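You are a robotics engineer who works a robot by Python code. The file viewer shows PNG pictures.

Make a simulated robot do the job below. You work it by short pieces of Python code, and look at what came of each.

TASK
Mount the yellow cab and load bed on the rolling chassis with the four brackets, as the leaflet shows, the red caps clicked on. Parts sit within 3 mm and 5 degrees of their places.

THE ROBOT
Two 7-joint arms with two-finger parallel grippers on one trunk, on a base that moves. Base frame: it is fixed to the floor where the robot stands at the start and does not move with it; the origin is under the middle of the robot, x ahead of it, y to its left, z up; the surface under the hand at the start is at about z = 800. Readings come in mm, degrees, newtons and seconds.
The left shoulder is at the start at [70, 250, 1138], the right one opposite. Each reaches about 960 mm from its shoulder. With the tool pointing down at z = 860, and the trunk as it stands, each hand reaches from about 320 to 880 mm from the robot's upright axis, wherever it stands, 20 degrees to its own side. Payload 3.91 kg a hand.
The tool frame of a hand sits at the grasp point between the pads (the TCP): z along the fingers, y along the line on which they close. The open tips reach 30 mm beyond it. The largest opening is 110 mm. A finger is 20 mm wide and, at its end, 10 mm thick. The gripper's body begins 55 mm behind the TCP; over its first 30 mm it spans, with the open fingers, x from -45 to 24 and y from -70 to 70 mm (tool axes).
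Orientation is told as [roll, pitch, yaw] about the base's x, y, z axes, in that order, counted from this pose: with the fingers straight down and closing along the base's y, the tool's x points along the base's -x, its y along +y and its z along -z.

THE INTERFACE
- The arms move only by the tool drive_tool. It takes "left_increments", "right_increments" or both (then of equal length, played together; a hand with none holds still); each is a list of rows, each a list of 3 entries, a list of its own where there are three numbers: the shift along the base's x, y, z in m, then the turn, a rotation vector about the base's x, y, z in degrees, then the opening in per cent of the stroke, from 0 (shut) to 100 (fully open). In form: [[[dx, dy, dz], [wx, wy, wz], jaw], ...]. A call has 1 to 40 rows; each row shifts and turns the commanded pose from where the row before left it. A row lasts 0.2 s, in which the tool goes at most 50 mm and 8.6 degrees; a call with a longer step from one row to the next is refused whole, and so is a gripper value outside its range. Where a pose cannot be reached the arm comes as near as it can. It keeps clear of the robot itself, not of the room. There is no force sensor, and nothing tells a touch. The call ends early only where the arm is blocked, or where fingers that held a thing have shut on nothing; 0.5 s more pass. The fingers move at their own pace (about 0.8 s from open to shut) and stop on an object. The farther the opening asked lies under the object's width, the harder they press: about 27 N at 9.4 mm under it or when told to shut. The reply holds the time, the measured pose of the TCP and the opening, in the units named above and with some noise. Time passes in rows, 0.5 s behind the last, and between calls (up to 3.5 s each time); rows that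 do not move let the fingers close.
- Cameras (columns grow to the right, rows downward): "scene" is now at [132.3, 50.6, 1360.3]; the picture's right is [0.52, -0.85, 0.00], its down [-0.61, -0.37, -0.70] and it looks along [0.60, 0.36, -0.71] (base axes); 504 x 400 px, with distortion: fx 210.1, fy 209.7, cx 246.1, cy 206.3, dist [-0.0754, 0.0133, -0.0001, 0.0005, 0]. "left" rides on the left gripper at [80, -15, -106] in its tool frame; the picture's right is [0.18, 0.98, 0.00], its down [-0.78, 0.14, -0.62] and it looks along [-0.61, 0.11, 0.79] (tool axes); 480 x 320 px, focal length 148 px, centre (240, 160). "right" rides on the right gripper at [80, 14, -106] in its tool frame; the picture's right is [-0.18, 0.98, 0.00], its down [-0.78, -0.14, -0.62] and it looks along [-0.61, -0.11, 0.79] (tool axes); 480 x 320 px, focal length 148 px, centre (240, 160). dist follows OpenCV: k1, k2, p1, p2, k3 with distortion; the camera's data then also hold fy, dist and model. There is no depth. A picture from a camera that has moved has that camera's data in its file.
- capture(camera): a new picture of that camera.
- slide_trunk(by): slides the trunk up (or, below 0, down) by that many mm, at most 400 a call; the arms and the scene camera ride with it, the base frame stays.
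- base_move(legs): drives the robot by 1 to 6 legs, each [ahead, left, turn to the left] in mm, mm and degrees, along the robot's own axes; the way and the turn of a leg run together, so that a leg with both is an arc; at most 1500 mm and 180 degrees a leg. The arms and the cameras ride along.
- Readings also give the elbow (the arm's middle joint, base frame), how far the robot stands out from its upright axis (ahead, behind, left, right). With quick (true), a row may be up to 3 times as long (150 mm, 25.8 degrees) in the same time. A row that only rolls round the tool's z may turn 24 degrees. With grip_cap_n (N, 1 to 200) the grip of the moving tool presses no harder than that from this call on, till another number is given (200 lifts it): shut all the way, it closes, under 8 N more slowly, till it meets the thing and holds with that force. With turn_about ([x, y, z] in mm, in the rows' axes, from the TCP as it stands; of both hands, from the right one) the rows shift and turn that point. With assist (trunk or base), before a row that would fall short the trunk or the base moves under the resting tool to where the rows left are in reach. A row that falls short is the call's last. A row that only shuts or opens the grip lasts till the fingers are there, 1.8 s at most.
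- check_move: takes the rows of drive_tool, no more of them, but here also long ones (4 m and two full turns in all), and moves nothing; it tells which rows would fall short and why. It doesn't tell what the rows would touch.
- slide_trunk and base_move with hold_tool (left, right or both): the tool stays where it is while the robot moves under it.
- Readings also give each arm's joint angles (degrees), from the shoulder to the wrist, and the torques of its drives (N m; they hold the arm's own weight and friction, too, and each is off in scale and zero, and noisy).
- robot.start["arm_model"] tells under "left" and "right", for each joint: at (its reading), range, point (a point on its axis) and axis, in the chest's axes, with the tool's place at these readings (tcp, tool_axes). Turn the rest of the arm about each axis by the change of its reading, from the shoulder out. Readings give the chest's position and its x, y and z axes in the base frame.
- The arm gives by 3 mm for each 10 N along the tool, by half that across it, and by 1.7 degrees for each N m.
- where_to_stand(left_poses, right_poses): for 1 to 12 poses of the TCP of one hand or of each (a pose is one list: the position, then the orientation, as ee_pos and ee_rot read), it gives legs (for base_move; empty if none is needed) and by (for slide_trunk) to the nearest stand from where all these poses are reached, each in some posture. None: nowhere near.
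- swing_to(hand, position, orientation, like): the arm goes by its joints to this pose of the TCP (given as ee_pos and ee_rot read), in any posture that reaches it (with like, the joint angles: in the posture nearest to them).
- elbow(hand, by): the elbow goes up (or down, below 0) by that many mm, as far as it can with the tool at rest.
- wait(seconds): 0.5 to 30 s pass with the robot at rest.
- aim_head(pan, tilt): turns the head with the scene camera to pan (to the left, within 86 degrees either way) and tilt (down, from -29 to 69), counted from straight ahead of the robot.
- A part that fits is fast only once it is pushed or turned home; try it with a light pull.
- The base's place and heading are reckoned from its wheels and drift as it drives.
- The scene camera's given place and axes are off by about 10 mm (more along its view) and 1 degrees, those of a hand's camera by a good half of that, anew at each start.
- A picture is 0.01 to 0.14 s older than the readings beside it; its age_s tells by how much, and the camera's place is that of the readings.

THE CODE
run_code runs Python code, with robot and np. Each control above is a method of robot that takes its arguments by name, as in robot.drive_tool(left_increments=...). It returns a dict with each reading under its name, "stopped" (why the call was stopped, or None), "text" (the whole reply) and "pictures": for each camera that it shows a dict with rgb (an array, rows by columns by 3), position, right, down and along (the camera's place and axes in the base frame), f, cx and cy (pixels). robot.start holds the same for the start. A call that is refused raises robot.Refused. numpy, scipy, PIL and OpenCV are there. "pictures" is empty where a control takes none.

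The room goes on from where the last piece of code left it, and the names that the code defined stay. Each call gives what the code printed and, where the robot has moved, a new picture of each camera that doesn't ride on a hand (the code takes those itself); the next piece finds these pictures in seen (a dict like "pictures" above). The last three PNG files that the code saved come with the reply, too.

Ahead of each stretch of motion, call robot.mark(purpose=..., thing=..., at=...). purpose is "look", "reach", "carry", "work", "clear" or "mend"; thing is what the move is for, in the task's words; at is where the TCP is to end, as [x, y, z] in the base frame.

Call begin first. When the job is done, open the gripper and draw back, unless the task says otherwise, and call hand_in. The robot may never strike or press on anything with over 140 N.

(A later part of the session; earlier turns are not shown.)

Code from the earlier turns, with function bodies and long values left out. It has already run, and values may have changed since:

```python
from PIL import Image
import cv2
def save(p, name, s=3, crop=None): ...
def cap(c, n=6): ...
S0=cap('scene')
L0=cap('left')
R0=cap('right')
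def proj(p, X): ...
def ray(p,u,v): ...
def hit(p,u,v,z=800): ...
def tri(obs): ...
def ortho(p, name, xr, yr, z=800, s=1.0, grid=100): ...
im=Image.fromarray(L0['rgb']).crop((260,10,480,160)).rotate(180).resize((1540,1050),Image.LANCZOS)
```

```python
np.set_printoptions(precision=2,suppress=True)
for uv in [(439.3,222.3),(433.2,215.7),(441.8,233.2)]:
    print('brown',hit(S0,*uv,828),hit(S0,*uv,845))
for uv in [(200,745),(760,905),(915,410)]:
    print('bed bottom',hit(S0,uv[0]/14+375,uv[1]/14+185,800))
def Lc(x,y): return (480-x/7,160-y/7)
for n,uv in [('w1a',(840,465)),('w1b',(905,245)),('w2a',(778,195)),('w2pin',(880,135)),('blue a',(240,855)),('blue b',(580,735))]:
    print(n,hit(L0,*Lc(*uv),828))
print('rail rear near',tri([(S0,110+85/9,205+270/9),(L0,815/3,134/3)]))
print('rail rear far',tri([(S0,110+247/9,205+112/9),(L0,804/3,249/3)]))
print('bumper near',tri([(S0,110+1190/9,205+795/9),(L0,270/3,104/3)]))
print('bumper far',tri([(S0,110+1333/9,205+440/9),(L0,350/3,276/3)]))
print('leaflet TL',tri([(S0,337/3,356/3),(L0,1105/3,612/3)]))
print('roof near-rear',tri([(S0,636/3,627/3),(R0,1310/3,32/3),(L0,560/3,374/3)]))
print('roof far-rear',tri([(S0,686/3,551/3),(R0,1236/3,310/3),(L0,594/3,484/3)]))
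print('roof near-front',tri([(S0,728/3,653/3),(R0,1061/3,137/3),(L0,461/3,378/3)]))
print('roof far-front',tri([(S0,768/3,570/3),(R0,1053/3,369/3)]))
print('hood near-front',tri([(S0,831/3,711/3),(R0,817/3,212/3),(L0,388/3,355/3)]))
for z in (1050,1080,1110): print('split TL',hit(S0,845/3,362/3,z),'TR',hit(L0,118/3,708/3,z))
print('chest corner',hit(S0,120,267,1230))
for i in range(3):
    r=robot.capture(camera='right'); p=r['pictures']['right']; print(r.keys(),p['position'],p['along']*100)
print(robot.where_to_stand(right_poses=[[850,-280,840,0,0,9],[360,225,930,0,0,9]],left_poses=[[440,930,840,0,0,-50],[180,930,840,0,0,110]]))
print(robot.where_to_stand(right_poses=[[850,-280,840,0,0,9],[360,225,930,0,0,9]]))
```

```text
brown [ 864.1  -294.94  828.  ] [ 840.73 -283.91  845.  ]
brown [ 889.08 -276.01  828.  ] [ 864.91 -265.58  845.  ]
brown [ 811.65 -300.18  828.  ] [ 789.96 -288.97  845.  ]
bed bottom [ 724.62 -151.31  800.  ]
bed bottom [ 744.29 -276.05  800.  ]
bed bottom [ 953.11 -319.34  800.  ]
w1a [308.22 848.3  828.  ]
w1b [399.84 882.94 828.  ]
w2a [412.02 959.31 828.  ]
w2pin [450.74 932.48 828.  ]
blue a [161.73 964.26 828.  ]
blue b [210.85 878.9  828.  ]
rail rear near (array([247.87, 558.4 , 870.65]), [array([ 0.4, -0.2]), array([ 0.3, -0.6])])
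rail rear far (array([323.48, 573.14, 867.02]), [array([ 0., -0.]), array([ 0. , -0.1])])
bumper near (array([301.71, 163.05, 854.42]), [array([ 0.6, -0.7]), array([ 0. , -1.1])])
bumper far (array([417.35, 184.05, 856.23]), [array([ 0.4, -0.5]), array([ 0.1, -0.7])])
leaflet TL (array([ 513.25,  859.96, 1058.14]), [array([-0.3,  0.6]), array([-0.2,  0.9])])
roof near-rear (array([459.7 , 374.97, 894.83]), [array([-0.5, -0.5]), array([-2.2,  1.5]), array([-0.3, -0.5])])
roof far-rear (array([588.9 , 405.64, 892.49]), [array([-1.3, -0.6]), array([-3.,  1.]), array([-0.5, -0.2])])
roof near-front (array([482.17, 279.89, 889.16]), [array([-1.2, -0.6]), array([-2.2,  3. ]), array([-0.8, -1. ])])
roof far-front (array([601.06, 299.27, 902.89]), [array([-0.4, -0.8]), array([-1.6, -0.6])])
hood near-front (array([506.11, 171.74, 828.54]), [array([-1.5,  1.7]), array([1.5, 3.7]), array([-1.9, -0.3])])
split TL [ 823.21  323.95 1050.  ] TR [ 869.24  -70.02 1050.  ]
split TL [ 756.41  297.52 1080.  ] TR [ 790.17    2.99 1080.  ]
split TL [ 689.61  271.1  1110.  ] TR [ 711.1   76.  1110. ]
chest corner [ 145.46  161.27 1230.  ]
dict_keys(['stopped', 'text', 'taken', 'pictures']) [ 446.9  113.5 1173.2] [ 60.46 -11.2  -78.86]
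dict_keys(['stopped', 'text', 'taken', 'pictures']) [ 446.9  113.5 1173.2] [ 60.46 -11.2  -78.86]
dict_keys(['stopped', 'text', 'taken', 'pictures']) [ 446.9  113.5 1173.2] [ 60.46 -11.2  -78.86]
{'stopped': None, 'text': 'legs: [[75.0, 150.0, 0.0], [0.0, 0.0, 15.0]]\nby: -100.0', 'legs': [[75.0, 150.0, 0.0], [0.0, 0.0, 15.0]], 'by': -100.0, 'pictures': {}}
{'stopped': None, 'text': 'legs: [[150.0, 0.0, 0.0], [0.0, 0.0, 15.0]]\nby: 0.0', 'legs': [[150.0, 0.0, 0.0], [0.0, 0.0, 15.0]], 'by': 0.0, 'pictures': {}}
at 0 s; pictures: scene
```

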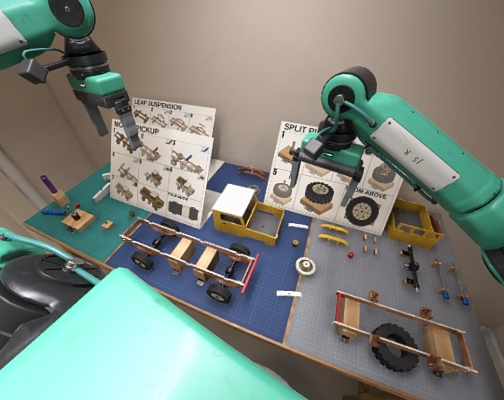

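```python
from scipy.spatial.transform import Rotation as Rot, Slerp
RT0=np.diag([-1.,1,-1])
def Rm(rpy): return Rot.from_euler('xyz',rpy,degrees=True).as_matrix()@RT0
def rpy_of(R): return Rot.from_matrix(R@RT0).as_euler('xyz',degrees=True)
ST=dict(robot.start)
def upd(r):
    for k,v in r.items():
        if k not in('pictures',): ST[k]=v
    return r
def pose(h): return np.array(ST[h+'_ee_pos'],float), np.array(ST[h+'_ee_rot'],float)
def chk(h,wps,jaw=100):
    p,r=pose(h); R=Rm(r); rows=[]
    for q,o in wps:
        q=np.array(q,float); R2=Rm(o)
        rows.append([list((q-p)/1000),list(Rot.from_matrix(R2@R.T).as_rotvec(degrees=True)),jaw]); p,R=q,R2
    return robot.check_move(**{h+'_increments':rows})['text']
for x in (780,800,820,840):
    print(x,chk('right',[([600,-200,1050],[0,0,0]),([x,-280,840],[0,0,10])]))
for x in (340,300,270,240):
    print(x,chk('right',[([x,50,1000],[0,0,0]),([x,50,900],[0,0,0])]))
for x in (340,300,270,240):
    print(x,chk('left',[([x,300,1000],[0,0,0]),([x,300,900],[0,0,0])]))
print(chk('left',[([185,920,1100],[0,0,-60]),([185,920,840],[0,0,-60])]))
print(chk('left',[([185,920,1100],[0,0,120]),([185,920,840],[0,0,120])]))
```

```text
780 every row is in reach
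800 every row is in reach
820 right hand would fall short: row 2 (row 2: joint 7 at its end (1 is at the shoulder); short by 15.0 mm and 1.0 degrees; another posture of the arm reaches the last pose; with assist the robot looks for a place from which the rows are in reach)
840 right hand would fall short: row 2 (row 2: joint 7 at its end (1 is at the shoulder); short by 34.0 mm and 1.0 degrees; the last pose is in reach with the trunk moved by -50.0 mm; with assist the robot looks for a place from which the rows are in reach)
340 every row is in reach
300 every row is in reach
270 every row is in reach
240 right hand would fall short: row 1, 2 (row 1: the arm would meet the robot's body; short by 19.0 mm and 0.0 degrees; the last pose is in reach with the trunk moved by 150.0 mm; with assist the robot looks for a place from which the rows are in reach)
340 left hand would fall short: row 2 (row 2: joint 4 at its end (1 is at the shoulder); short by 70.0 mm and 0.0 degrees; another posture of the arm reaches the last pose; with assist the robot looks for a place from which the rows are in reach)
300 left hand would fall short: row 1, 2 (row 1: joint 4 at its end (1 is at the shoulder); short by 67.0 mm and 0.0 degrees; the last pose is in reach with the trunk moved by 150.0 mm; with assist the robot looks for a place from which the rows are in reach)
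270 left hand would fall short: row 1, 2 (row 1: joint 4 at its end (1 is at the shoulder); short by 94.0 mm and 0.0 degrees; the last pose is in reach with the trunk moved by 150.0 mm; with assist the robot looks for a place from which the rows are in reach)
240 left hand would fall short: row 1, 2 (row 1: joint 4 at its end (1 is at the shoulder); short by 117.0 mm and 0.0 degrees; the last pose is in reach with the trunk moved by 200.0 mm; with assist the robot looks for a place from which the rows are in reach)
every row is in reach
every row is in reach
at 0 s; pictures: scene
```

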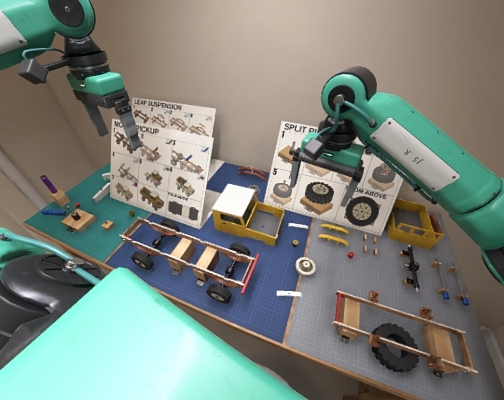

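```python
from scipy.optimize import least_squares
AM=robot.start['arm_model']
def rv(a,t):
    a=np.asarray(a,float); K=np.array([[0,-a[2],a[1]],[a[2],0,-a[0]],[-a[1],a[0],0]]); return np.eye(3)+np.sin(t)*K+(1-np.cos(t))*K@K
def fk(h,q):
    m=AM[h]; R=np.eye(3); t=np.zeros(3); pts=[]
    for i in range(7):
        a=np.array(m['axis'][i]); a/=np.linalg.norm(a); p=np.array(m['point'][i]); pts.append(R@p+t)
        Ri=rv(a,np.radians(q[i]-m['at'][i])); t=t+R@(p-Ri@p); R=R@Ri
    return R@np.array(m['tcp'])+t, R@np.array(m['tool_axes']).T, pts
def ik(h,pos,rpy,stand,q0=None):
    x,y,hd,dz=stand; Rz=rv([0,0,1],np.radians(hd))
    P=Rz.T@(np.array(pos,float)-[x,y,1138.3+dz])-[4.3,0.6,0]; Rt=Rz.T@Rm(rpy)
    rg=np.array(AM[h]['range']); lo=rg[:,0]+2; hi=rg[:,1]-2
    q0=np.clip(np.array(q0 if q0 is not None else AM[h]['at'],float),lo+.1,hi-.1)
    def f(q):
        p,R,_=fk(h,q); return np.r_[p-P,3*Rot.from_matrix(R@Rt.T).as_rotvec(degrees=True),0.003*(q-q0)]
    s=least_squares(f,q0,bounds=(lo,hi),max_nfev=60)
    return s.x,np.linalg.norm(s.fun[:6]),fk(h,s.x)[2][3][2]+1138+dz
for q4 in (2,10,20,30,90,130,144):
    q=list(AM['right']['at']); q[3]=q4; pts=fk('right',q)[2]; print(q4,np.linalg.norm(pts[5]-pts[1]))
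need=[('right','brown',[850,-287,838],15),('right','n1',[350,225,905],10),('right','bedpick',[825,-265,860],10),('right','bedput',[370,500,940],100),('right','cabpick',[570,280,860],10),
('left','blue',[186,921,838],120),('left','blue-',[186,921,838],-60),('left','w1',[354,866,838],20),('left','w2',[450,932,838],-35),('left','n2',[325,350,905],10),('left','n3',[305,450,905],10),('left','n4',[292,530,905],10),('left','cap',[273,593,830],100)]
for st in [(0,0,0,0),(0,0,25,0),(20,100,20,0),(30,110,20,-50),(40,-20,10,0),(-40,200,10,0)]:
    print(st)
    for h,n,p,y in need:
        q,e,ez=ik(h,p,[0,0,y],st); print('  ',n,np.round(q),round(e,1),round(ez))
```

```text
2 770.4732878784107
10 770.4540403846976
20 765.1612563291628
30 754.0541915270999
90 573.0799041839105
130 362.6510790613595
144 277.43005169972423
(0, 0, 0, 0)
   brown [  84.   18.  -99.   36.  -90.   73. -170.] 36.3 1095
   n1 [  73.  -15.  -85.   94. -105.  100.  -83.] 0.0 1033
   bedpick [  84.   18.  -94.   35.  -90.   81. -170.] 11.2 1099
   bedput [  83.  -21.  -91.   81. -104.   56. -170.] 156.5 1094
   cabpick [  80.  -21.  -90.   51. -100.   83. -117.] 16.8 1073
   blue [ 18. 105. -77.  58. 142. -55.  58.] 0.0 1225
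   blue- [  39.  105.  -87.   59.  129.  -60. -117.] 0.0 1204
   w1 [ 12.  94. -40.  59. 108. -69. -16.] 0.0 1156
   w2 [ 69.  62. -41.   6.  59. -80. -93.] 12.5 1082
   n2 [   3.   69.   -4.  142.   79. -106.   62.] 8.5 999
   n3 [ 26. 111. -47. 138.  89. -63.  46.] 0.0 1263
   n4 [ 30. 118. -58. 130.  95. -57.  28.] 0.0 1296
   cap [ 22. 116. -66. 121.  93. -43. 110.] 0.0 1289
(0, 0, 25, 0)
   brown [  80.   60.  -91.   59.  -90.   78. -170.] 4.2 1099
   n1 [  68.   10.  -76.  113. -107.  107.  -67.] 0.0 992
   bedpick [  68.   62.  -68.   67. -100.   88. -161.] 0.0 1067
   bedput [  90.  -21.  -92.   59.  -92.   83. -170.] 28.2 1139
   cabpick [  72.   11.  -76.   77. -110.   96. -102.] 0.0 1020
   blue [ 53.  66. -47.  51.  74. -88.  75.] 0.0 1046
   blue- [  52.   66.  -45.   51.   73.  -88. -106.] 0.0 1043
   w1 [ 66.  48. -53.  41.  66. -90. -18.] 0.0 1037
   w2 [ 78.  31. -45.   6.  50. -72. -87.] 49.4 1082
   n2 [  56.   44.  -59.  127.   74. -108.   59.] 0.0 983
   n3 [  46.   54.  -45.  124.   73. -109.   42.] 0.0 980
   n4 [  43.   62.  -40.  118.   75. -105.   30.] 0.0 1004
   cap [ 28.  63. -31. 110.  68. -98. 107.] 0.0 979
(20, 100, 20, 0)
   brown [  84.   62.  -99.   60.  -90.   74. -170.] 24.0 1113
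   n1 [  66.   16.  -77.  126. -106.  109.  -64.] 0.0 981
   bedpick [  72.   63.  -75.   64.  -97.   86. -170.] 0.0 1080
   bedput [  86.  -17.  -87.   73.  -95.   93. -170.] 0.0 1111
   cabpick [  69.   18.  -76.   92. -109.   98. -100.] 0.0 1007
   blue [ 14.  91. -31.  83.  93. -73.  92.] 0.0 1137
   blue- [ 14.  91. -32.  83.  93. -73. -88.] 0.0 1138
   w1 [ 43.  65. -40.  77.  71. -92.   3.] 0.0 1021
   w2 [ 67.  48. -55.  40.  67. -89. -68.] 0.0 1041
   n2 [  54.   37.  -62.  136.   73. -113.   79.] 0.0 955
   n3 [  47.   53.  -50.  137.   75. -109.   62.] 0.0 979
   n4 [  42.   67.  -44.  134.   78. -102.   49.] 0.0 1023
   cap [ 17.  71. -29. 127.  69. -93. 124.] 0.0 1009
(30, 110, 20, -50)
   brown [  89.   65.  -99.   64.  -90.   79. -170.] 22.8 1082
   n1 [ 70.  14. -73. 129. -97. 111. -59.] 0.0 963
   bedpick [  72.   65.  -68.   67.  -99.   92. -170.] 0.0 1039
   bedput [  85.  -17.  -79.   76.  -97.  101. -168.] 0.0 1062
   cabpick [  72.   19.  -73.   96. -106.  102.  -97.] 0.0 975
   blue [ 15.  98. -33.  88.  99. -72.  93.] 0.0 1137
   blue- [ 18.  97. -36.  88.  98. -73. -87.] 0.0 1132
   w1 [ 44.  68. -35.  82.  73. -98.   5.] 0.0 984
   w2 [ 67.  52. -53.  49.  67. -95. -64.] 0.0 1003
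   n2 [  64.   35.  -62.  138.   84. -113.   86.] 0.0 952
   n3 [  54.   52.  -49.  140.   85. -113.   69.] 0.0 952
   n4 [  45.   65.  -38.  136.   85. -109.   52.] 0.0 974
   cap [ 22.  74. -28. 132.  76. -96. 128.] 0.0 987
(40, -20, 10, 0)
   brown [  75.   38.  -77.   53. -102.   86. -170.] 0.0 1058
   n1 [  71.  -10.  -83.  101. -107.  104.  -72.] 0.0 1013
   bedpick [  73.   40.  -72.   63. -105.   91. -159.] 0.0 1051
   bedput [  85.  -21.  -90.   75.  -98.   62. -170.] 120.1 1107
   cabpick [  74.  -13.  -81.   61. -110.   93. -108.] 0.0 1036
   blue [ 11.  96. -47.  54. 118. -66.  65.] 0.0 1171
   blue- [  33.   95.  -64.   54.  112.  -68. -114.] 0.0 1158
   w1 [ 34.  77. -33.  55.  80. -85. -17.] 0.0 1063
   w2 [ 73.  52. -43.   6.  56. -78. -94.] 20.6 1082
   n2 [  20.   64.  -21.  142.   76. -109.   59.] 3.0 977
   n3 [ 19.  99. -33. 137.  86. -74.  43.] 0.0 1197
   n4 [ 24. 109. -44. 128.  93. -65.  27.] 0.0 1253
   cap [ 18. 108. -53. 119.  90. -53. 108.] 0.0 1244
(-40, 200, 10, 0)
   brown [  87.   44. -109.   41.  -90.   62. -170.] 78.4 1115
   n1 [  67.   25.  -75.  127. -104.  106.  -82.] 0.0 999
   bedpick [  87.   45. -103.   43.  -90.   71. -170.] 54.0 1118
   bedput [  92.  -12.  -93.   84.  -90.   86. -170.] 16.1 1151
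   cabpick [  71.   17.  -77.   85. -108.   96. -115.] 0.0 1018
   blue [ 19. 107. -54. 102. 102. -54. 107.] 0.0 1243
   blue- [ 23. 107. -57. 102. 101. -55. -73.] 0.0 1235
   w1 [ 28.  76. -32.  93.  77. -87.  20.] 0.0 1052
   w2 [ 52.  61. -46.  64.  70. -91. -49.] 0.0 1025
   n2 [  60.   30.  -68.  131.   74. -110.   93.] 0.0 971
   n3 [  49.   45.  -53.  137.   74. -113.   79.] 0.0 955
   n4 [  41.   59.  -44.  138.   76. -108.   67.] 0.0 987
   cap [ 16.  66. -30. 134.  65. -97. 142.] 0.0 981
at 0 s; pictures: none, as the robot has not moved
```

```python
save(S0,'a.png',10,(430,290,504,400))
save(S0,'b.png',8,(200,300,420,400))
save(L0,'c.png',5,(60,0,360,40))
n=np.array([np.cos(np.radians(9.8)),np.sin(np.radians(9.8)),0])
for uv in [(481,328),(490,328),(503,352)]:
    for z in (0,80): X=hit(S0,*uv,z); print(uv,z,X,X@n)
for uv in [(852/3,1040/3),(310/3,790/3),(72/3,672/3),(1240/3,1195/3),(915/14+375,410/14+185),(670/3,486/3)]:
    X=hit(S0,*uv,800); print(X,X@n)
need=[('right','brown',[850,-287,838],-165,30),('right','n1',[350,225,905],-170,100),('right','bedpick',[815,-265,860],-170,30),('right','bedput',[370,490,940],-80,0),('right','cabpick',[490,260,850],100,100),('right','cabpick-80',[490,260,850],-80,0),
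('left','blue-',[186,921,838],-60,-60),('left','w1',[354,866,838],20,0),('left','w2',[450,932,838],-35,-60),('left','n2',[325,350,905],10,60),('left','n3',[305,450,905],10,60),('left','n4',[292,530,905],10,60),('left','cap',[273,593,830],-80,-60)]
for st in [(-10,110,18,0),(-20,120,20,0),(-10,130,22,0),(-20,140,25,0),(-20,140,25,60),(-30,170,28,40)]:
    print(st)
    for h,n_,p,y,q7 in need:
        q0=list(AM[h]['at']); q0[6]=q7
        q,e,ez=ik(h,p,[0,0,y],st,q0); print('  ',n_,np.round(q),round(e,1),round(ez))
```

```text
(481, 328) 0 [ 1128.19 -1034.72     0.  ] 935.6072438491171
(481, 328) 80 [1069.62 -970.89   80.  ] 888.7572738000429
(490, 328) 0 [ 1156.74 -1085.53     0.  ] 955.0930557733927
(490, 328) 80 [ 1096.49 -1018.71    80.  ] 907.0971142812969
(503, 352) 0 [ 1037.87 -1126.39     0.  ] 831.0082790233783
(503, 352) 80 [  984.62 -1057.17    80.  ] 790.3098323044951
[260.18  26.16 800.  ] 260.83822342359946
[167.8  581.71 800.  ] 264.36810029053606
[ 93.52 994.67 800.  ] 261.4549251984663
[ 306.3  -248.11  800.  ] 259.60521508261826
[ 953.11 -319.34  800.  ] 884.8463909877781
[799.06 583.46 800.  ] 886.7131344550959
(-10, 110, 18, 0)
   brown [  73.   48.  -69.   36. -104.   86.  -11.] 0.0 1061
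   n1 [  68.   18.  -77.  124. -105.  106.  110.] 0.0 997
   bedpick [  69.   55.  -66.   54. -104.   89.    5.] 0.0 1060
   bedput [  79.  -16.  -80.   73. -103.   99.    6.] 0.0 1073
   cabpick [  55.   15.  -63.  101. -122.  110.  170.] 0.0 923
   cabpick-80 [  67.   20.  -78.  101. -110.   98.   -4.] 0.0 995
   blue- [ 14.  91. -32.  84.  93. -72. -85.] 0.0 1139
   w1 [ 44.  64. -39.  76.  71. -93.   4.] 0.0 1017
   w2 [ 67.  47. -52.  38.  64. -90. -68.] 0.0 1038
   n2 [  55.   35.  -61.  133.   73. -113.   78.] 0.0 956
   n3 [  48.   52.  -51.  134.   75. -109.   63.] 0.0 976
   n4 [  42.   64.  -43.  132.   77. -104.   50.] 0.0 1009
   cap [ 24.  71. -37. 126.  70. -92. -53.] 0.0 1017
(-20, 120, 20, 0)
   brown [  73.   49.  -68.   32. -103.   85.  -14.] 0.0 1064
   n1 [  67.   22.  -76.  126. -104.  106.  109.] 0.0 997
   bedpick [  70.   58.  -66.   52. -102.   88.    3.] 0.0 1065
   bedput [  77.  -12.  -77.   77. -106.  102.    6.] 0.0 1058
   cabpick [  55.   19.  -62.  103. -120.  109.  170.] 0.0 926
   cabpick-80 [  67.   24.  -77.  103. -110.   98.   -4.] 0.0 995
   blue- [ 19.  84. -30.  84.  85. -80. -83.] 0.0 1096
   w1 [ 47.  60. -42.  75.  69. -94.   5.] 0.0 1009
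   w2 [ 69.  42. -54.  35.  64. -89. -67.] 0.0 1042
   n2 [  61.   33.  -67.  129.   74. -109.   79.] 0.0 977
   n3 [  53.   47.  -56.  132.   74. -109.   64.] 0.0 977
   n4 [  47.   58.  -48.  129.   76. -106.   51.] 0.0 998
   cap [ 30.  65. -40. 124.  68. -96. -52.] 0.0 990
(-10, 130, 22, 0)
   brown [  70.   56.  -67.   39. -102.   85.  -12.] 0.0 1063
   n1 [  66.   25.  -76.  130. -104.  107.  112.] 0.0 994
   bedpick [  67.   63.  -66.   57. -100.   87.    4.] 0.0 1070
   bedput [  76.   -9.  -77.   82. -106.  103.   10.] 0.0 1051
   cabpick [  50.   21.  -57.  107. -123.  113.  170.] 0.9 904
   cabpick-80 [  66.   27.  -76.  107. -110.   98.   -2.] 0.0 993
   blue- [ 22.  82. -30.  86.  83. -82. -82.] 0.0 1084
   w1 [ 48.  59. -43.  77.  68. -95.   7.] 0.0 1005
   w2 [ 68.  42. -54.  39.  64. -90. -65.] 0.0 1035
   n2 [  60.   29.  -68.  129.   74. -111.   80.] 0.0 970
   n3 [  51.   43.  -54.  132.   73. -113.   65.] 0.0 956
   n4 [  47.   55.  -48.  130.   75. -108.   52.] 0.0 985
   cap [ 32.  62. -42. 125.  67. -98. -51.] 0.0 979
(-20, 140, 25, 0)
   brown [  69.   59.  -67.   36. -101.   85.  -14.] 0.0 1066
   n1 [  65.   30.  -74.  132. -104.  106.  112.] 0.0 996
   bedpick [ 67.  67. -68.  55. -98.  86.   1.] 0.0 1078
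   bedput [  76.   -4.  -76.   86. -106.  104.   11.] 0.0 1046
   cabpick [  48.   26.  -54.  110. -122.  113.  170.] 0.8 904
   cabpick-80 [  62.   32.  -72.  110. -111.  100.   -3.] 0.0 983
   blue- [ 31.  74. -34.  86.  77. -88. -80.] 0.0 1047
   w1 [ 52.  52. -44.  75.  65. -97.   7.] 0.0 993
   w2 [ 71.  35. -55.  33.  62. -90. -66.] 0.0 1040
   n2 [  59.   23.  -67.  125.   71. -113.   78.] 0.0 956
   n3 [  54.   37.  -58.  128.   72. -113.   64.] 0.0 956
   n4 [  53.   49.  -54.  127.   74. -108.   53.] 0.0 984
   cap [ 39.  56. -49. 123.  66. -99. -51.] 0.0 967
(-20, 140, 25, 60)
   brown [ 65.  55. -66.  29. -99.  79. -18.] 0.0 1101
   n1 [  61.   32.  -80.  130. -113.  101.  109.] 0.0 1032
   bedpick [ 61.  65. -67.  51. -98.  80.  -0.] 0.0 1115
   bedput [  71.   -3.  -79.   85. -110.  100.   10.] 0.0 1075
   cabpick [  43.   26.  -56.  107. -128.  107.  167.] 0.0 941
   cabpick-80 [  64.   33.  -82.  107. -113.   90.   -3.] 0.0 1047
   blue- [ 29.  72. -37.  82.  75. -81. -81.] 0.0 1089
   w1 [ 49.  51. -47.  71.  64. -90.   6.] 0.0 1038
   w2 [ 69.  31. -58.  25.  64. -82. -70.] 0.0 1085
   n2 [  55.   25.  -72.  123.   64. -108.   74.] 0.0 992
   n3 [  49.   39.  -62.  126.   64. -107.   61.] 0.0 994
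   n4 [  46.   49.  -56.  125.   66. -103.   50.] 0.0 1017
   cap [ 32.  54. -49. 119.  59. -95. -54.] 0.0 999
(-30, 170, 28, 40)
   brown [ 67.  58. -69.  22. -96.  80. -24.] 0.0 1096
   n1 [  61.   40.  -77.  136. -110.  102.  110.] 0.0 1027
   bedpick [ 65.  70. -73.  48. -92.  80.  -5.] 0.0 1117
   bedput [  71.    5.  -77.   94. -108.  103.   13.] 0.0 1055
   cabpick [  43.   35.  -53.  113. -124.  108.  168.] 0.0 938
   cabpick-80 [  57.   41.  -72.  113. -114.   95.   -5.] 0.0 1012
   blue- [ 34.  67. -39.  87.  72. -87. -77.] 0.0 1053
   w1 [ 52.  46. -49.  73.  63. -93.   9.] 0.0 1015
   w2 [ 69.  28. -55.  31.  59. -86. -65.] 0.0 1062
   n2 [  57.   16.  -72.  119.   64. -111.   75.] 0.0 971
   n3 [  56.   31.  -68.  124.   67. -107.   65.] 0.0 992
   n4 [  52.   41.  -61.  124.   68. -106.   54.] 0.0 998
   cap [ 41.  48. -57. 119.  60. -98. -49.] 0.0 977
at 0 s; pictures: a.png, b.png, c.png
```

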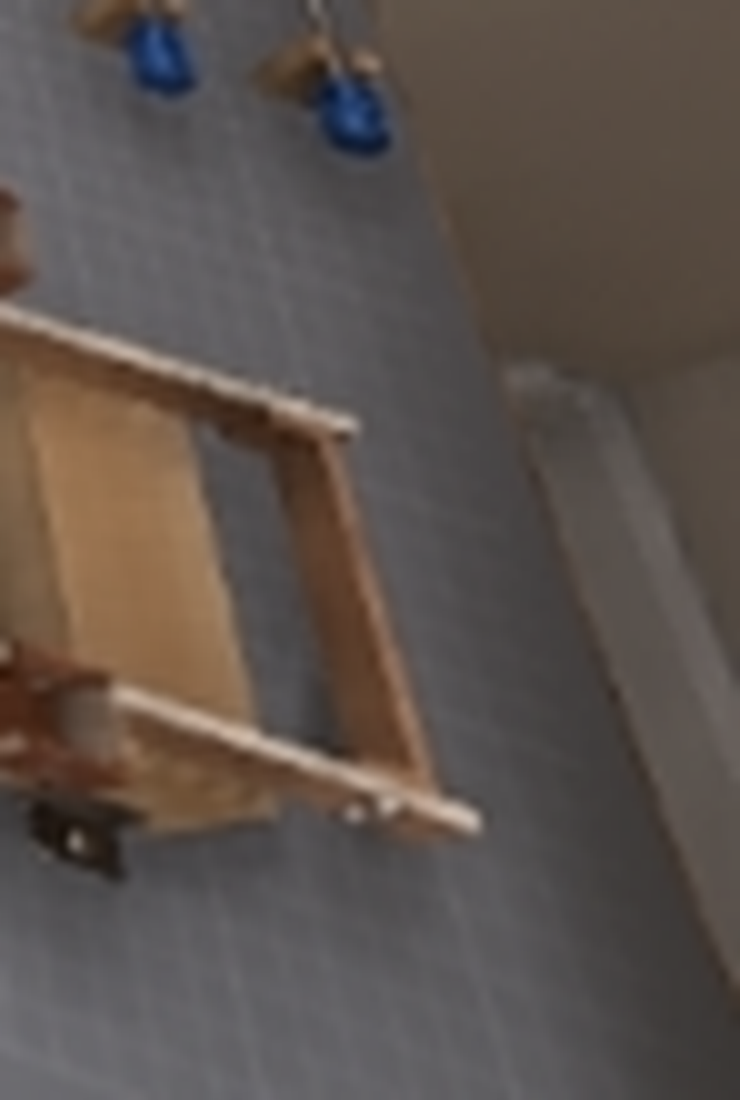

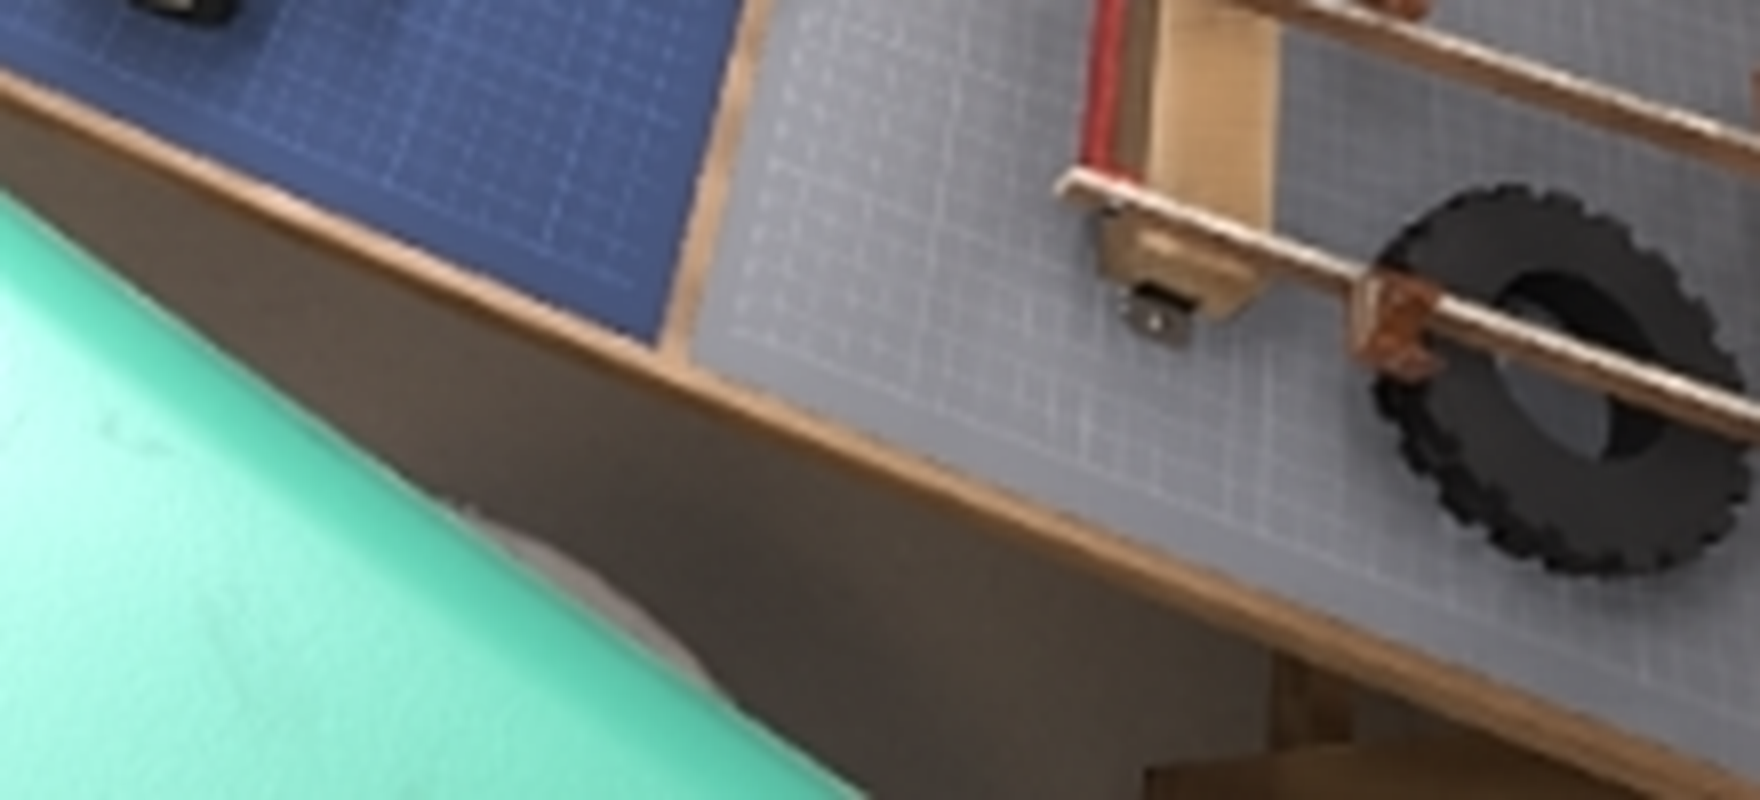

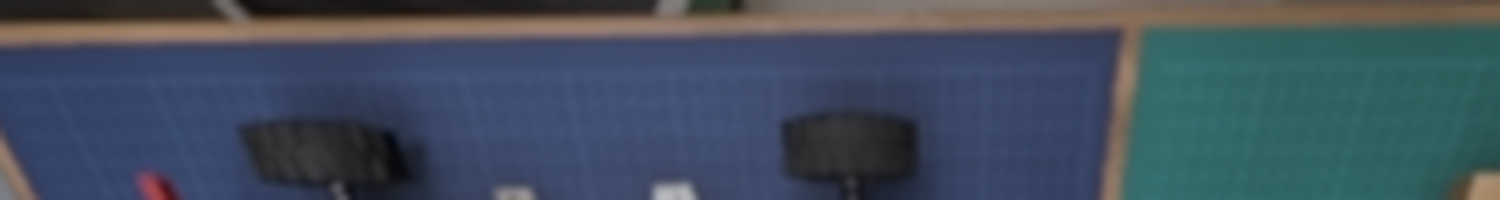

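```python
for st in [(50,-20,10,0),(55,-40,10,0),(60,-50,10,0),(50,-30,15,0),(40,-30,20,0),(30,-20,20,0),(70,-30,5,0)]:
    out=[]
    for p,y in [([850,-287,838],15),([865,-293,838],20),([865,-293,838],25),([850,-287,950],20)]:
        q0=list(AM['right']['at']); q0[6]=-150
        q,e,ez=ik('right',p,[0,0,y],st,q0); out.append((round(e,1),round(q[3])))
    print(st,out, 262-np.array(st[:2])@n[:2])
```

```text
(50, -20, 10, 0) [(np.float64(0.0), 57), (np.float64(12.0), 56), (np.float64(22.2), 59), (np.float64(3.2), 61)] 216.13379505914614
(55, -40, 10, 0) [(np.float64(0.0), 59), (np.float64(6.5), 56), (np.float64(16.8), 59), (np.float64(0.0), 62)] 214.61094555004934
(60, -50, 10, 0) [(np.float64(0.0), 61), (np.float64(2.8), 56), (np.float64(13.2), 60), (np.float64(0.0), 63)] 211.38600104929222
(50, -30, 15, 0) [(np.float64(0.0), 63), (np.float64(4.8), 60), (np.float64(15.3), 63), (np.float64(0.0), 66)] 217.83589005080648
(40, -30, 20, 0) [(np.float64(0.0), 66), (np.float64(4.1), 62), (np.float64(14.7), 65), (np.float64(0.0), 69)] 227.68996903564138
(30, -20, 20, 0) [(np.float64(0.0), 63), (np.float64(9.6), 61), (np.float64(20.1), 64), (np.float64(1.3), 66)] 235.84195302881596
(70, -30, 5, 0) [(np.float64(0.0), 57), (np.float64(8.9), 55), (np.float64(19.2), 58), (np.float64(0.0), 60)] 198.12773208113668
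at 0 s; pictures: none, as the robot has not moved
```

```python
robot.mark(purpose='look',thing='brown bracket and load bed',at=list(pose('right')[0]))
r=upd(robot.aim_head(pan=-12,tilt=52)); print(r['text'])
S1=cap('scene'); save(S1,'a.png',3); print(S1['position'])
```

```text
t: 1.5
left_ee_pos: [342.1, 504.7, 1174.3]
left_ee_rot: [-0.1, 0.1, 0.0]
left_width: 109.8
left_joint angles: [34.8, 112.8, -10.6, 117.5, 119.2, -103.0, 21.8]
left_joint torques: [3.72, 15.24, 8.42, -3.55, 0.06, -0.15, 0.13]
left_elbow: [-2.8, 621.8, 1270.5]
right_ee_pos: [526.8, 100.6, 1068.0]
right_ee_rot: [-0.1, 0.2, 0.0]
right_width: 110.1
right_joint angles: [85.9, 1.2, -66.6, 87.4, -95.7, 113.0, -95.8]
right_joint torques: [25.93, -0.38, 8.06, 1.12, -0.17, 0.08, -0.08]
right_elbow: [468.5, -239.4, 1116.0]
trunk travel left (down, up): [-573.0, 367.0]
robot x, y, heading: [-1.3, 1.8, 0.0]
stands out: [573.0, 290.0, 704.0, 316.0]
chest position: [3.0, 2.4, 1138.3]
chest axes: [[1.0, 0.0, -0.0029], [0.0, 1.0, -0.0021], [0.0029, 0.0021, 1.0]]
head pan, tilt: [-12.1, 52.0]
[ 136.5  -14.8 1350.2]
at 2 s; pictures: scene, a.png
```

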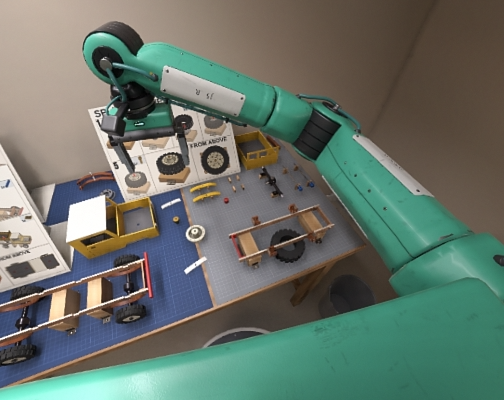

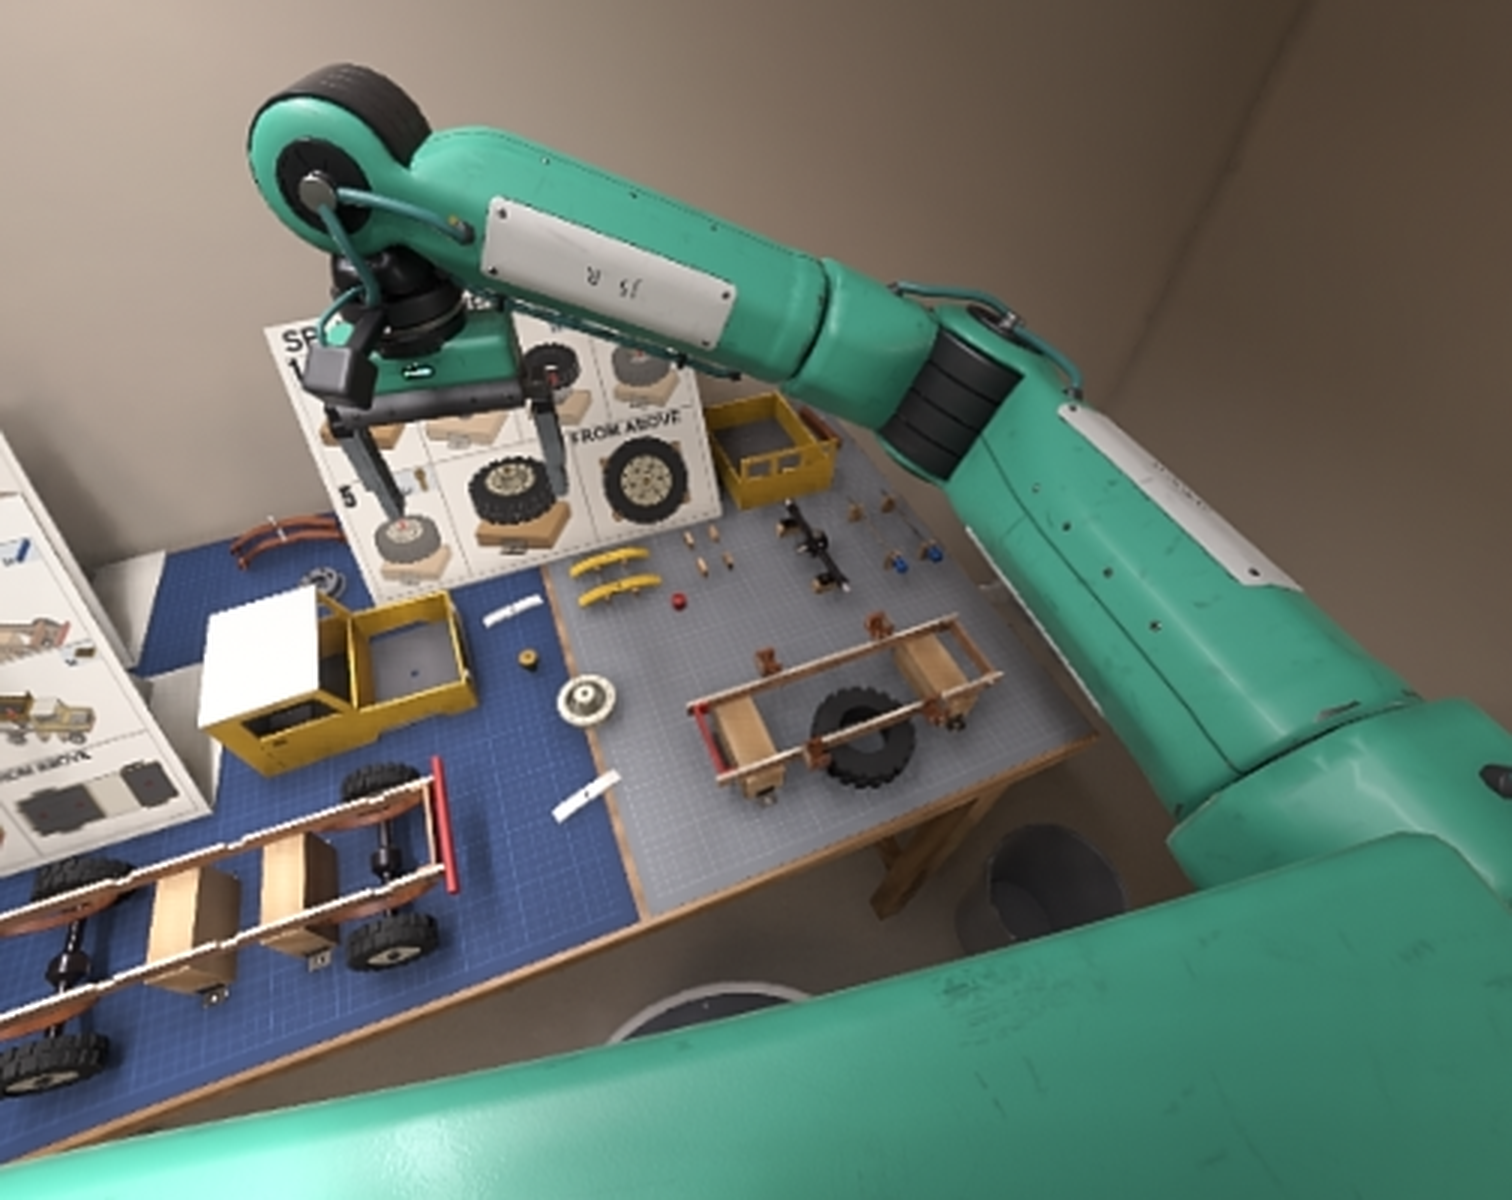

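```python
print(hit(S1,882/3,915/3,0),hit(S1,985/3,880/3,300))
PICS={'S0':S0,'S1':S1,'L0':L0,'R0':R0}
for k,p in PICS.items():
    p['stand']=0; p['cam']={'S':'scene','L':'left','R':'right'}[k[0]]
    if k[0]!='S': p['tcp']=np.array(robot.start[p['cam']+'_ee_pos']); p['rpy']=np.array(robot.start[p['cam']+'_ee_rot']); p['width']=110.
STAND=0
def snap(c,name,n=5):
    p=cap(c,n); p['stand']=STAND; p['cam']=c
    if c!='scene': p['tcp'],p['rpy']=pose(c); p['width']=ST[c+'_width']
    PICS[name]=p; globals()[name]=p; return p
def brief(r=None):
    print('t',ST['t'],'stopped',ST['stopped'],'base',ST['robot x, y, heading'],'chest',ST['chest position'])
    for h in('left','right'): print(h,ST[h+'_ee_pos'],ST[h+'_ee_rot'],'w',ST[h+'_width'],'q',ST[h+'_joint angles'],'elb',ST[h+'_elbow'],'tq',ST[h+'_joint torques'])
robot.mark(purpose='reach',thing='brown bracket',at=[850,-287,838])
r=upd(robot.base_move(legs=[[43,-43,20]])); brief()
STAND=1
snap('right','R1'); snap('left','L1'); snap('scene','S2')
save(R1,'a.png',3); save(L1,'b.png',3); save(S2,'c.png',3)
```

```text
[ 361.83 -362.92    0.  ] [ 324.99 -468.16  300.  ]
t 3.1 stopped None base [47.5, -33.4, 20.1] chest [52.4, -30.4, 1137.3]
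left [195.6, 558.2, 1174.3] [-0.1, 0.1, 20.3] w 109.8 q [34.7, 112.7, -10.6, 117.5, 119.2, -103.0, 21.8] elb [-163.8, 545.6, 1272.2] tq [3.34, 15.44, 8.18, -3.68, -0.04, -0.15, 0.11]
right [509.4, 243.4, 1068.2] [0.0, 0.2, 20.3] w 110.1 q [85.9, 1.2, -66.6, 87.4, -95.7, 113.1, -95.8] elb [578.7, -96.9, 1119.2] tq [25.3, 0.21, 8.01, 0.95, -0.23, 0.0, -0.11]
at 3 s; pictures: scene, a.png, b.png, c.png
```

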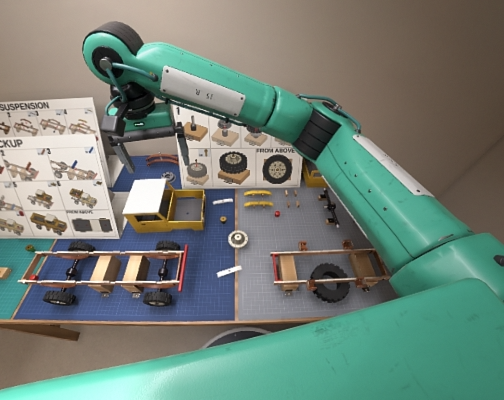

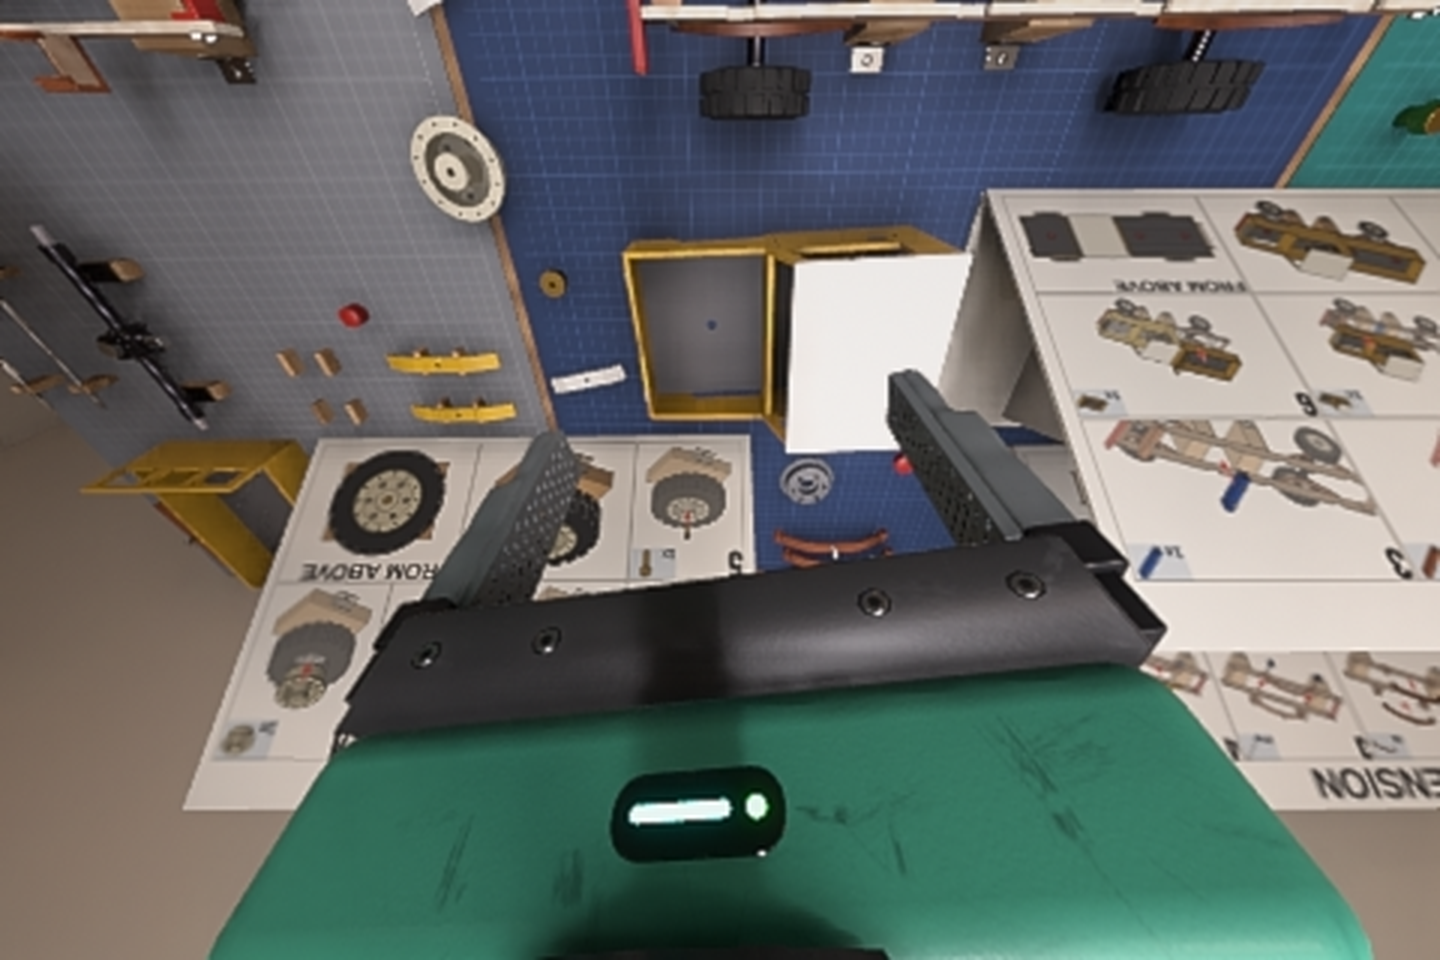

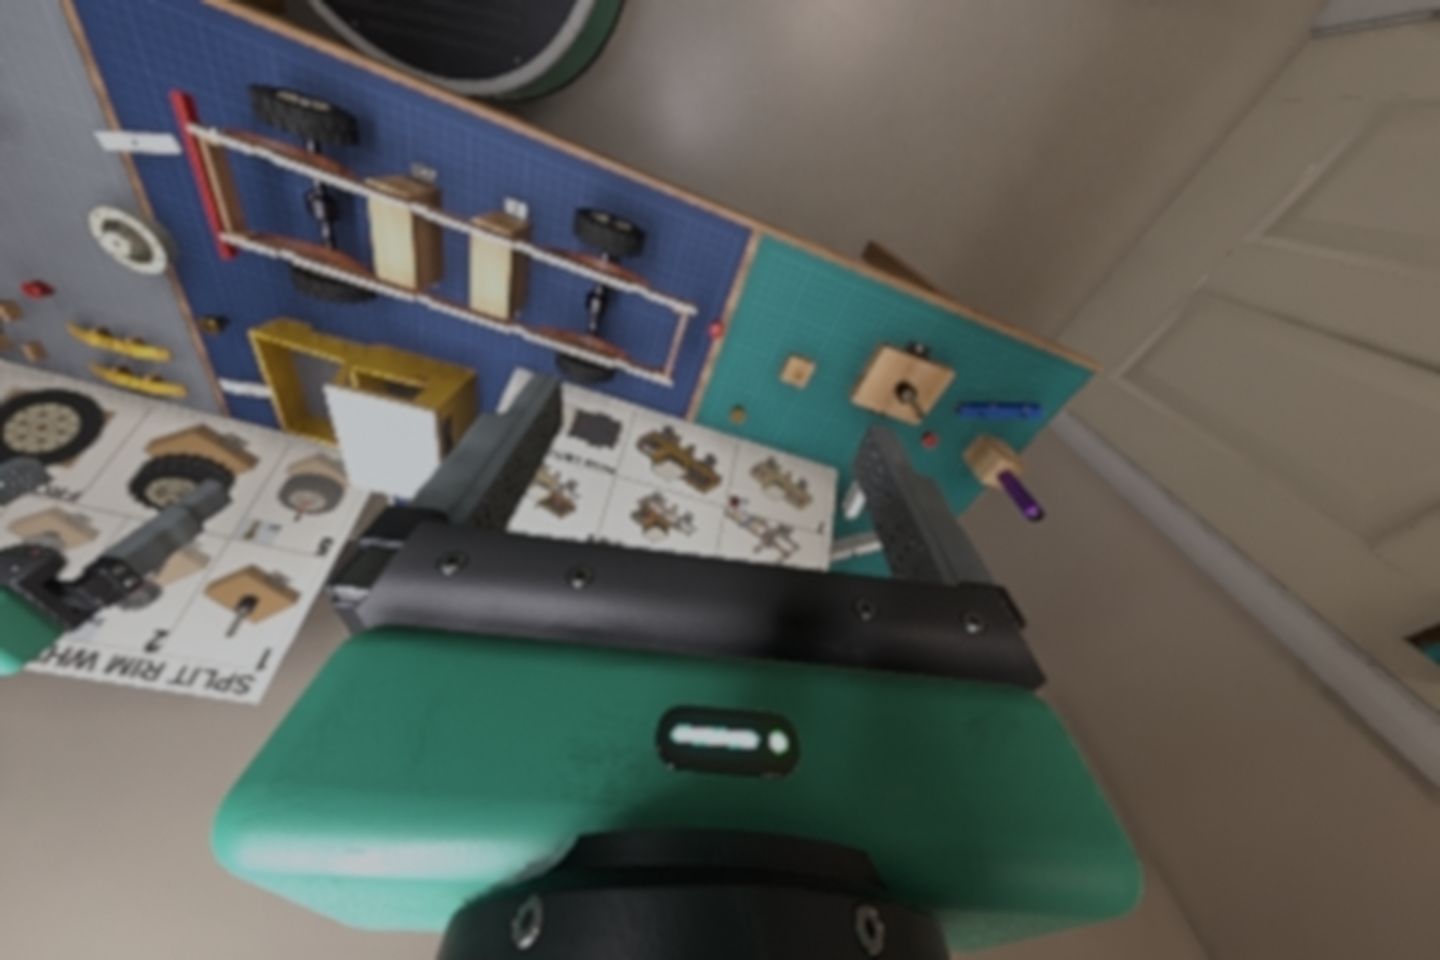

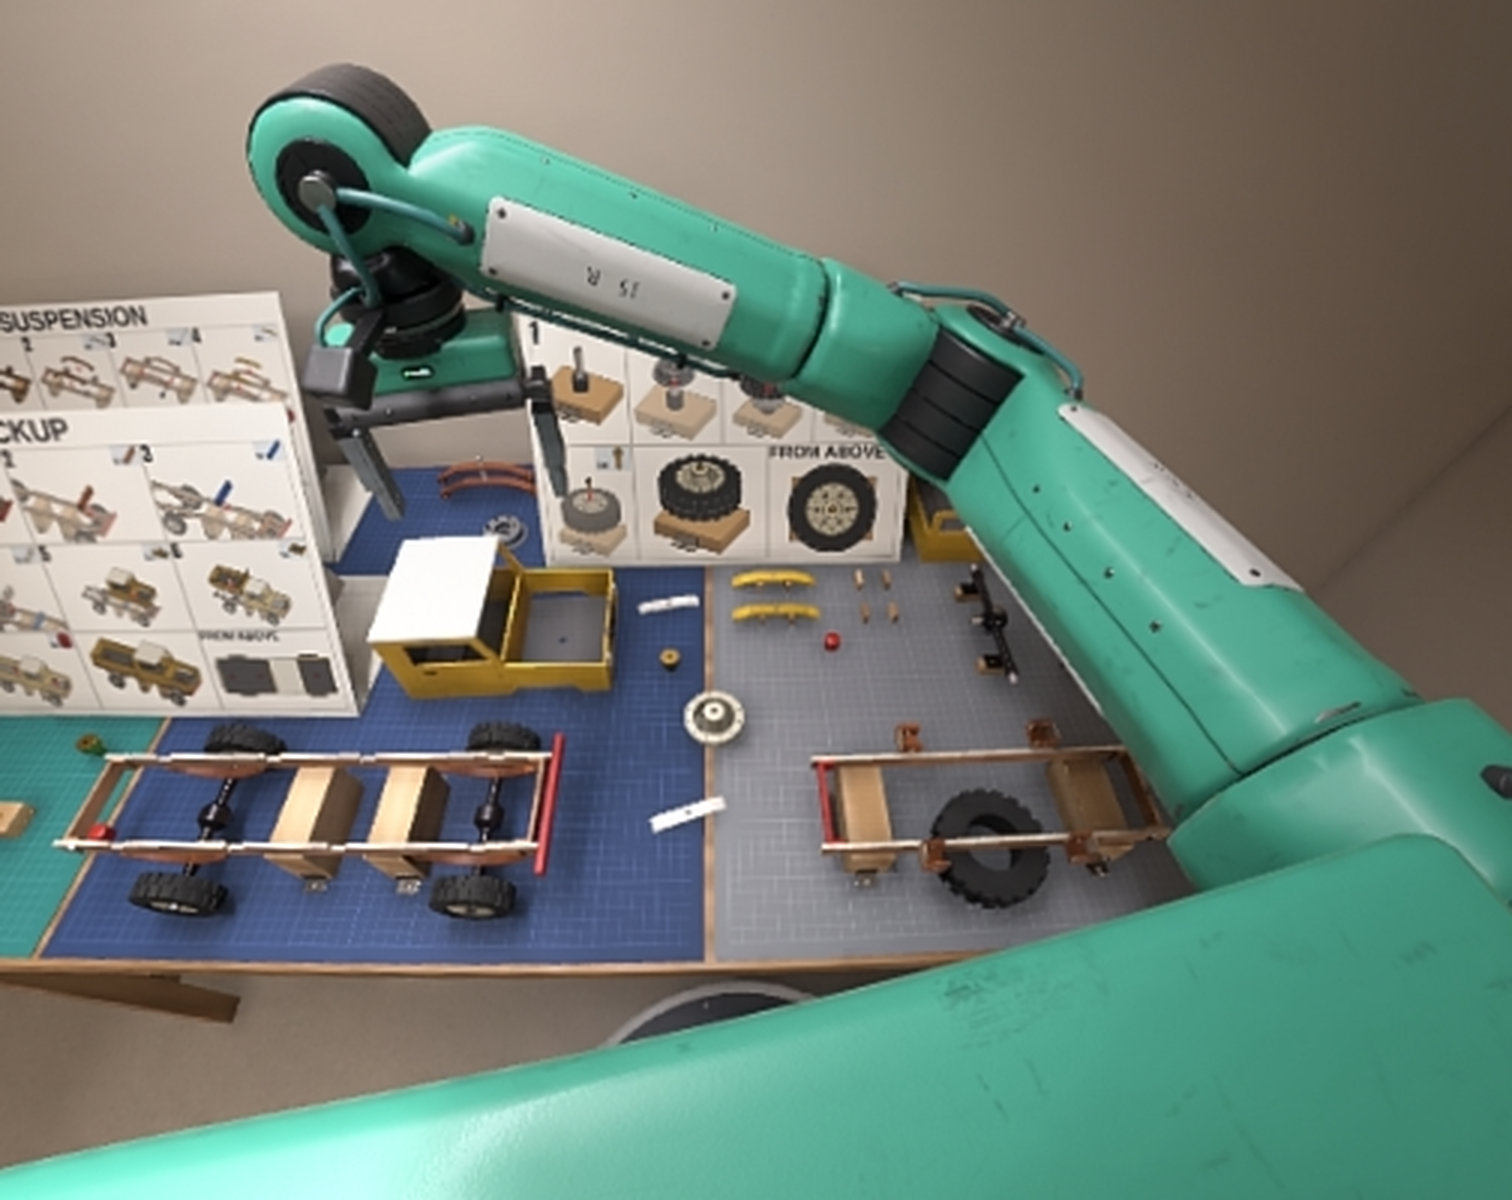

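```python
def T3(*a): return tri([(p,u/3-.5,v/3-.5) for p,u,v in a])
BR=T3((R1,988,190),(S2,360,713),(S0,599,687),(L0,626,317));print(BR)
BL=T3((L1,836,468),(S0,331,593),(L0,1022,319));print(BL)
TR=T3((S0,641,412),(S2,285,403));print(TR)
print('split TR',T3((R1,183,808),(L0,118,708)),'split BR',T3((R1,320,438),(S1,722,514),(S0,1143,707),(L0,225,463)),'TL',T3((S0,845,362),(S1,263,327),(L1,259,703)))
def rect(p,O,U,V,w,h,s,name=None):
    a,b=np.meshgrid(np.arange(0,w,1/s),np.arange(0,h,1/s))
    X=np.asarray(O,float)+a[...,None]*np.asarray(U,float)+b[...,None]*np.asarray(V,float)
    uv=proj(p,X).astype(np.float32); im=cv2.remap(p['rgb'],uv[...,0],uv[...,1],cv2.INTER_CUBIC)
    if name: Image.fromarray(im).save(name)
    return im
TL=np.array([513,860,1058.]); U=BR[0]-BL[0]; w=np.linalg.norm(U); V=BL[0]-TL; h=np.linalg.norm(V)
rect(R1,TL+U*0.3,U/w,V/h,w*.75,h*1.05,4.5,'a.png')
save(R1,'b.png',12,(195,65,330,160))
```

```text
(array([427.35, 416.85, 805.69]), [array([0.5, 1.1]), array([0.5, 1. ]), array([-0.3, -0.5]), array([-0.4, -0.1])])
(array([354.87, 829.4 , 801.74]), [array([-0.2,  1.3]), array([-0.6,  0.9]), array([-0.5, -0.2])])
(array([ 558.68,  420.24, 1077.44]), [array([-0. , -0.1]), array([0. , 0.1])])
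split TR (array([ 849.37,  -62.46, 1065.07]), [array([ 8.3, -5. ]), array([-6. ,  2.6])]) split BR (array([ 737.35, -124.8 ,  788.37]), [array([ 3.4, -1.2]), array([0.9, 0.5]), array([-0.4, -0.7]), array([-2.5,  1.1])]) TL (array([ 823.46,  327.48, 1050.33]), [array([-0.4,  0.2]), array([1.8, 2.7]), array([-1.7,  3. ])])
at 3 s; pictures: a.png, b.png
```

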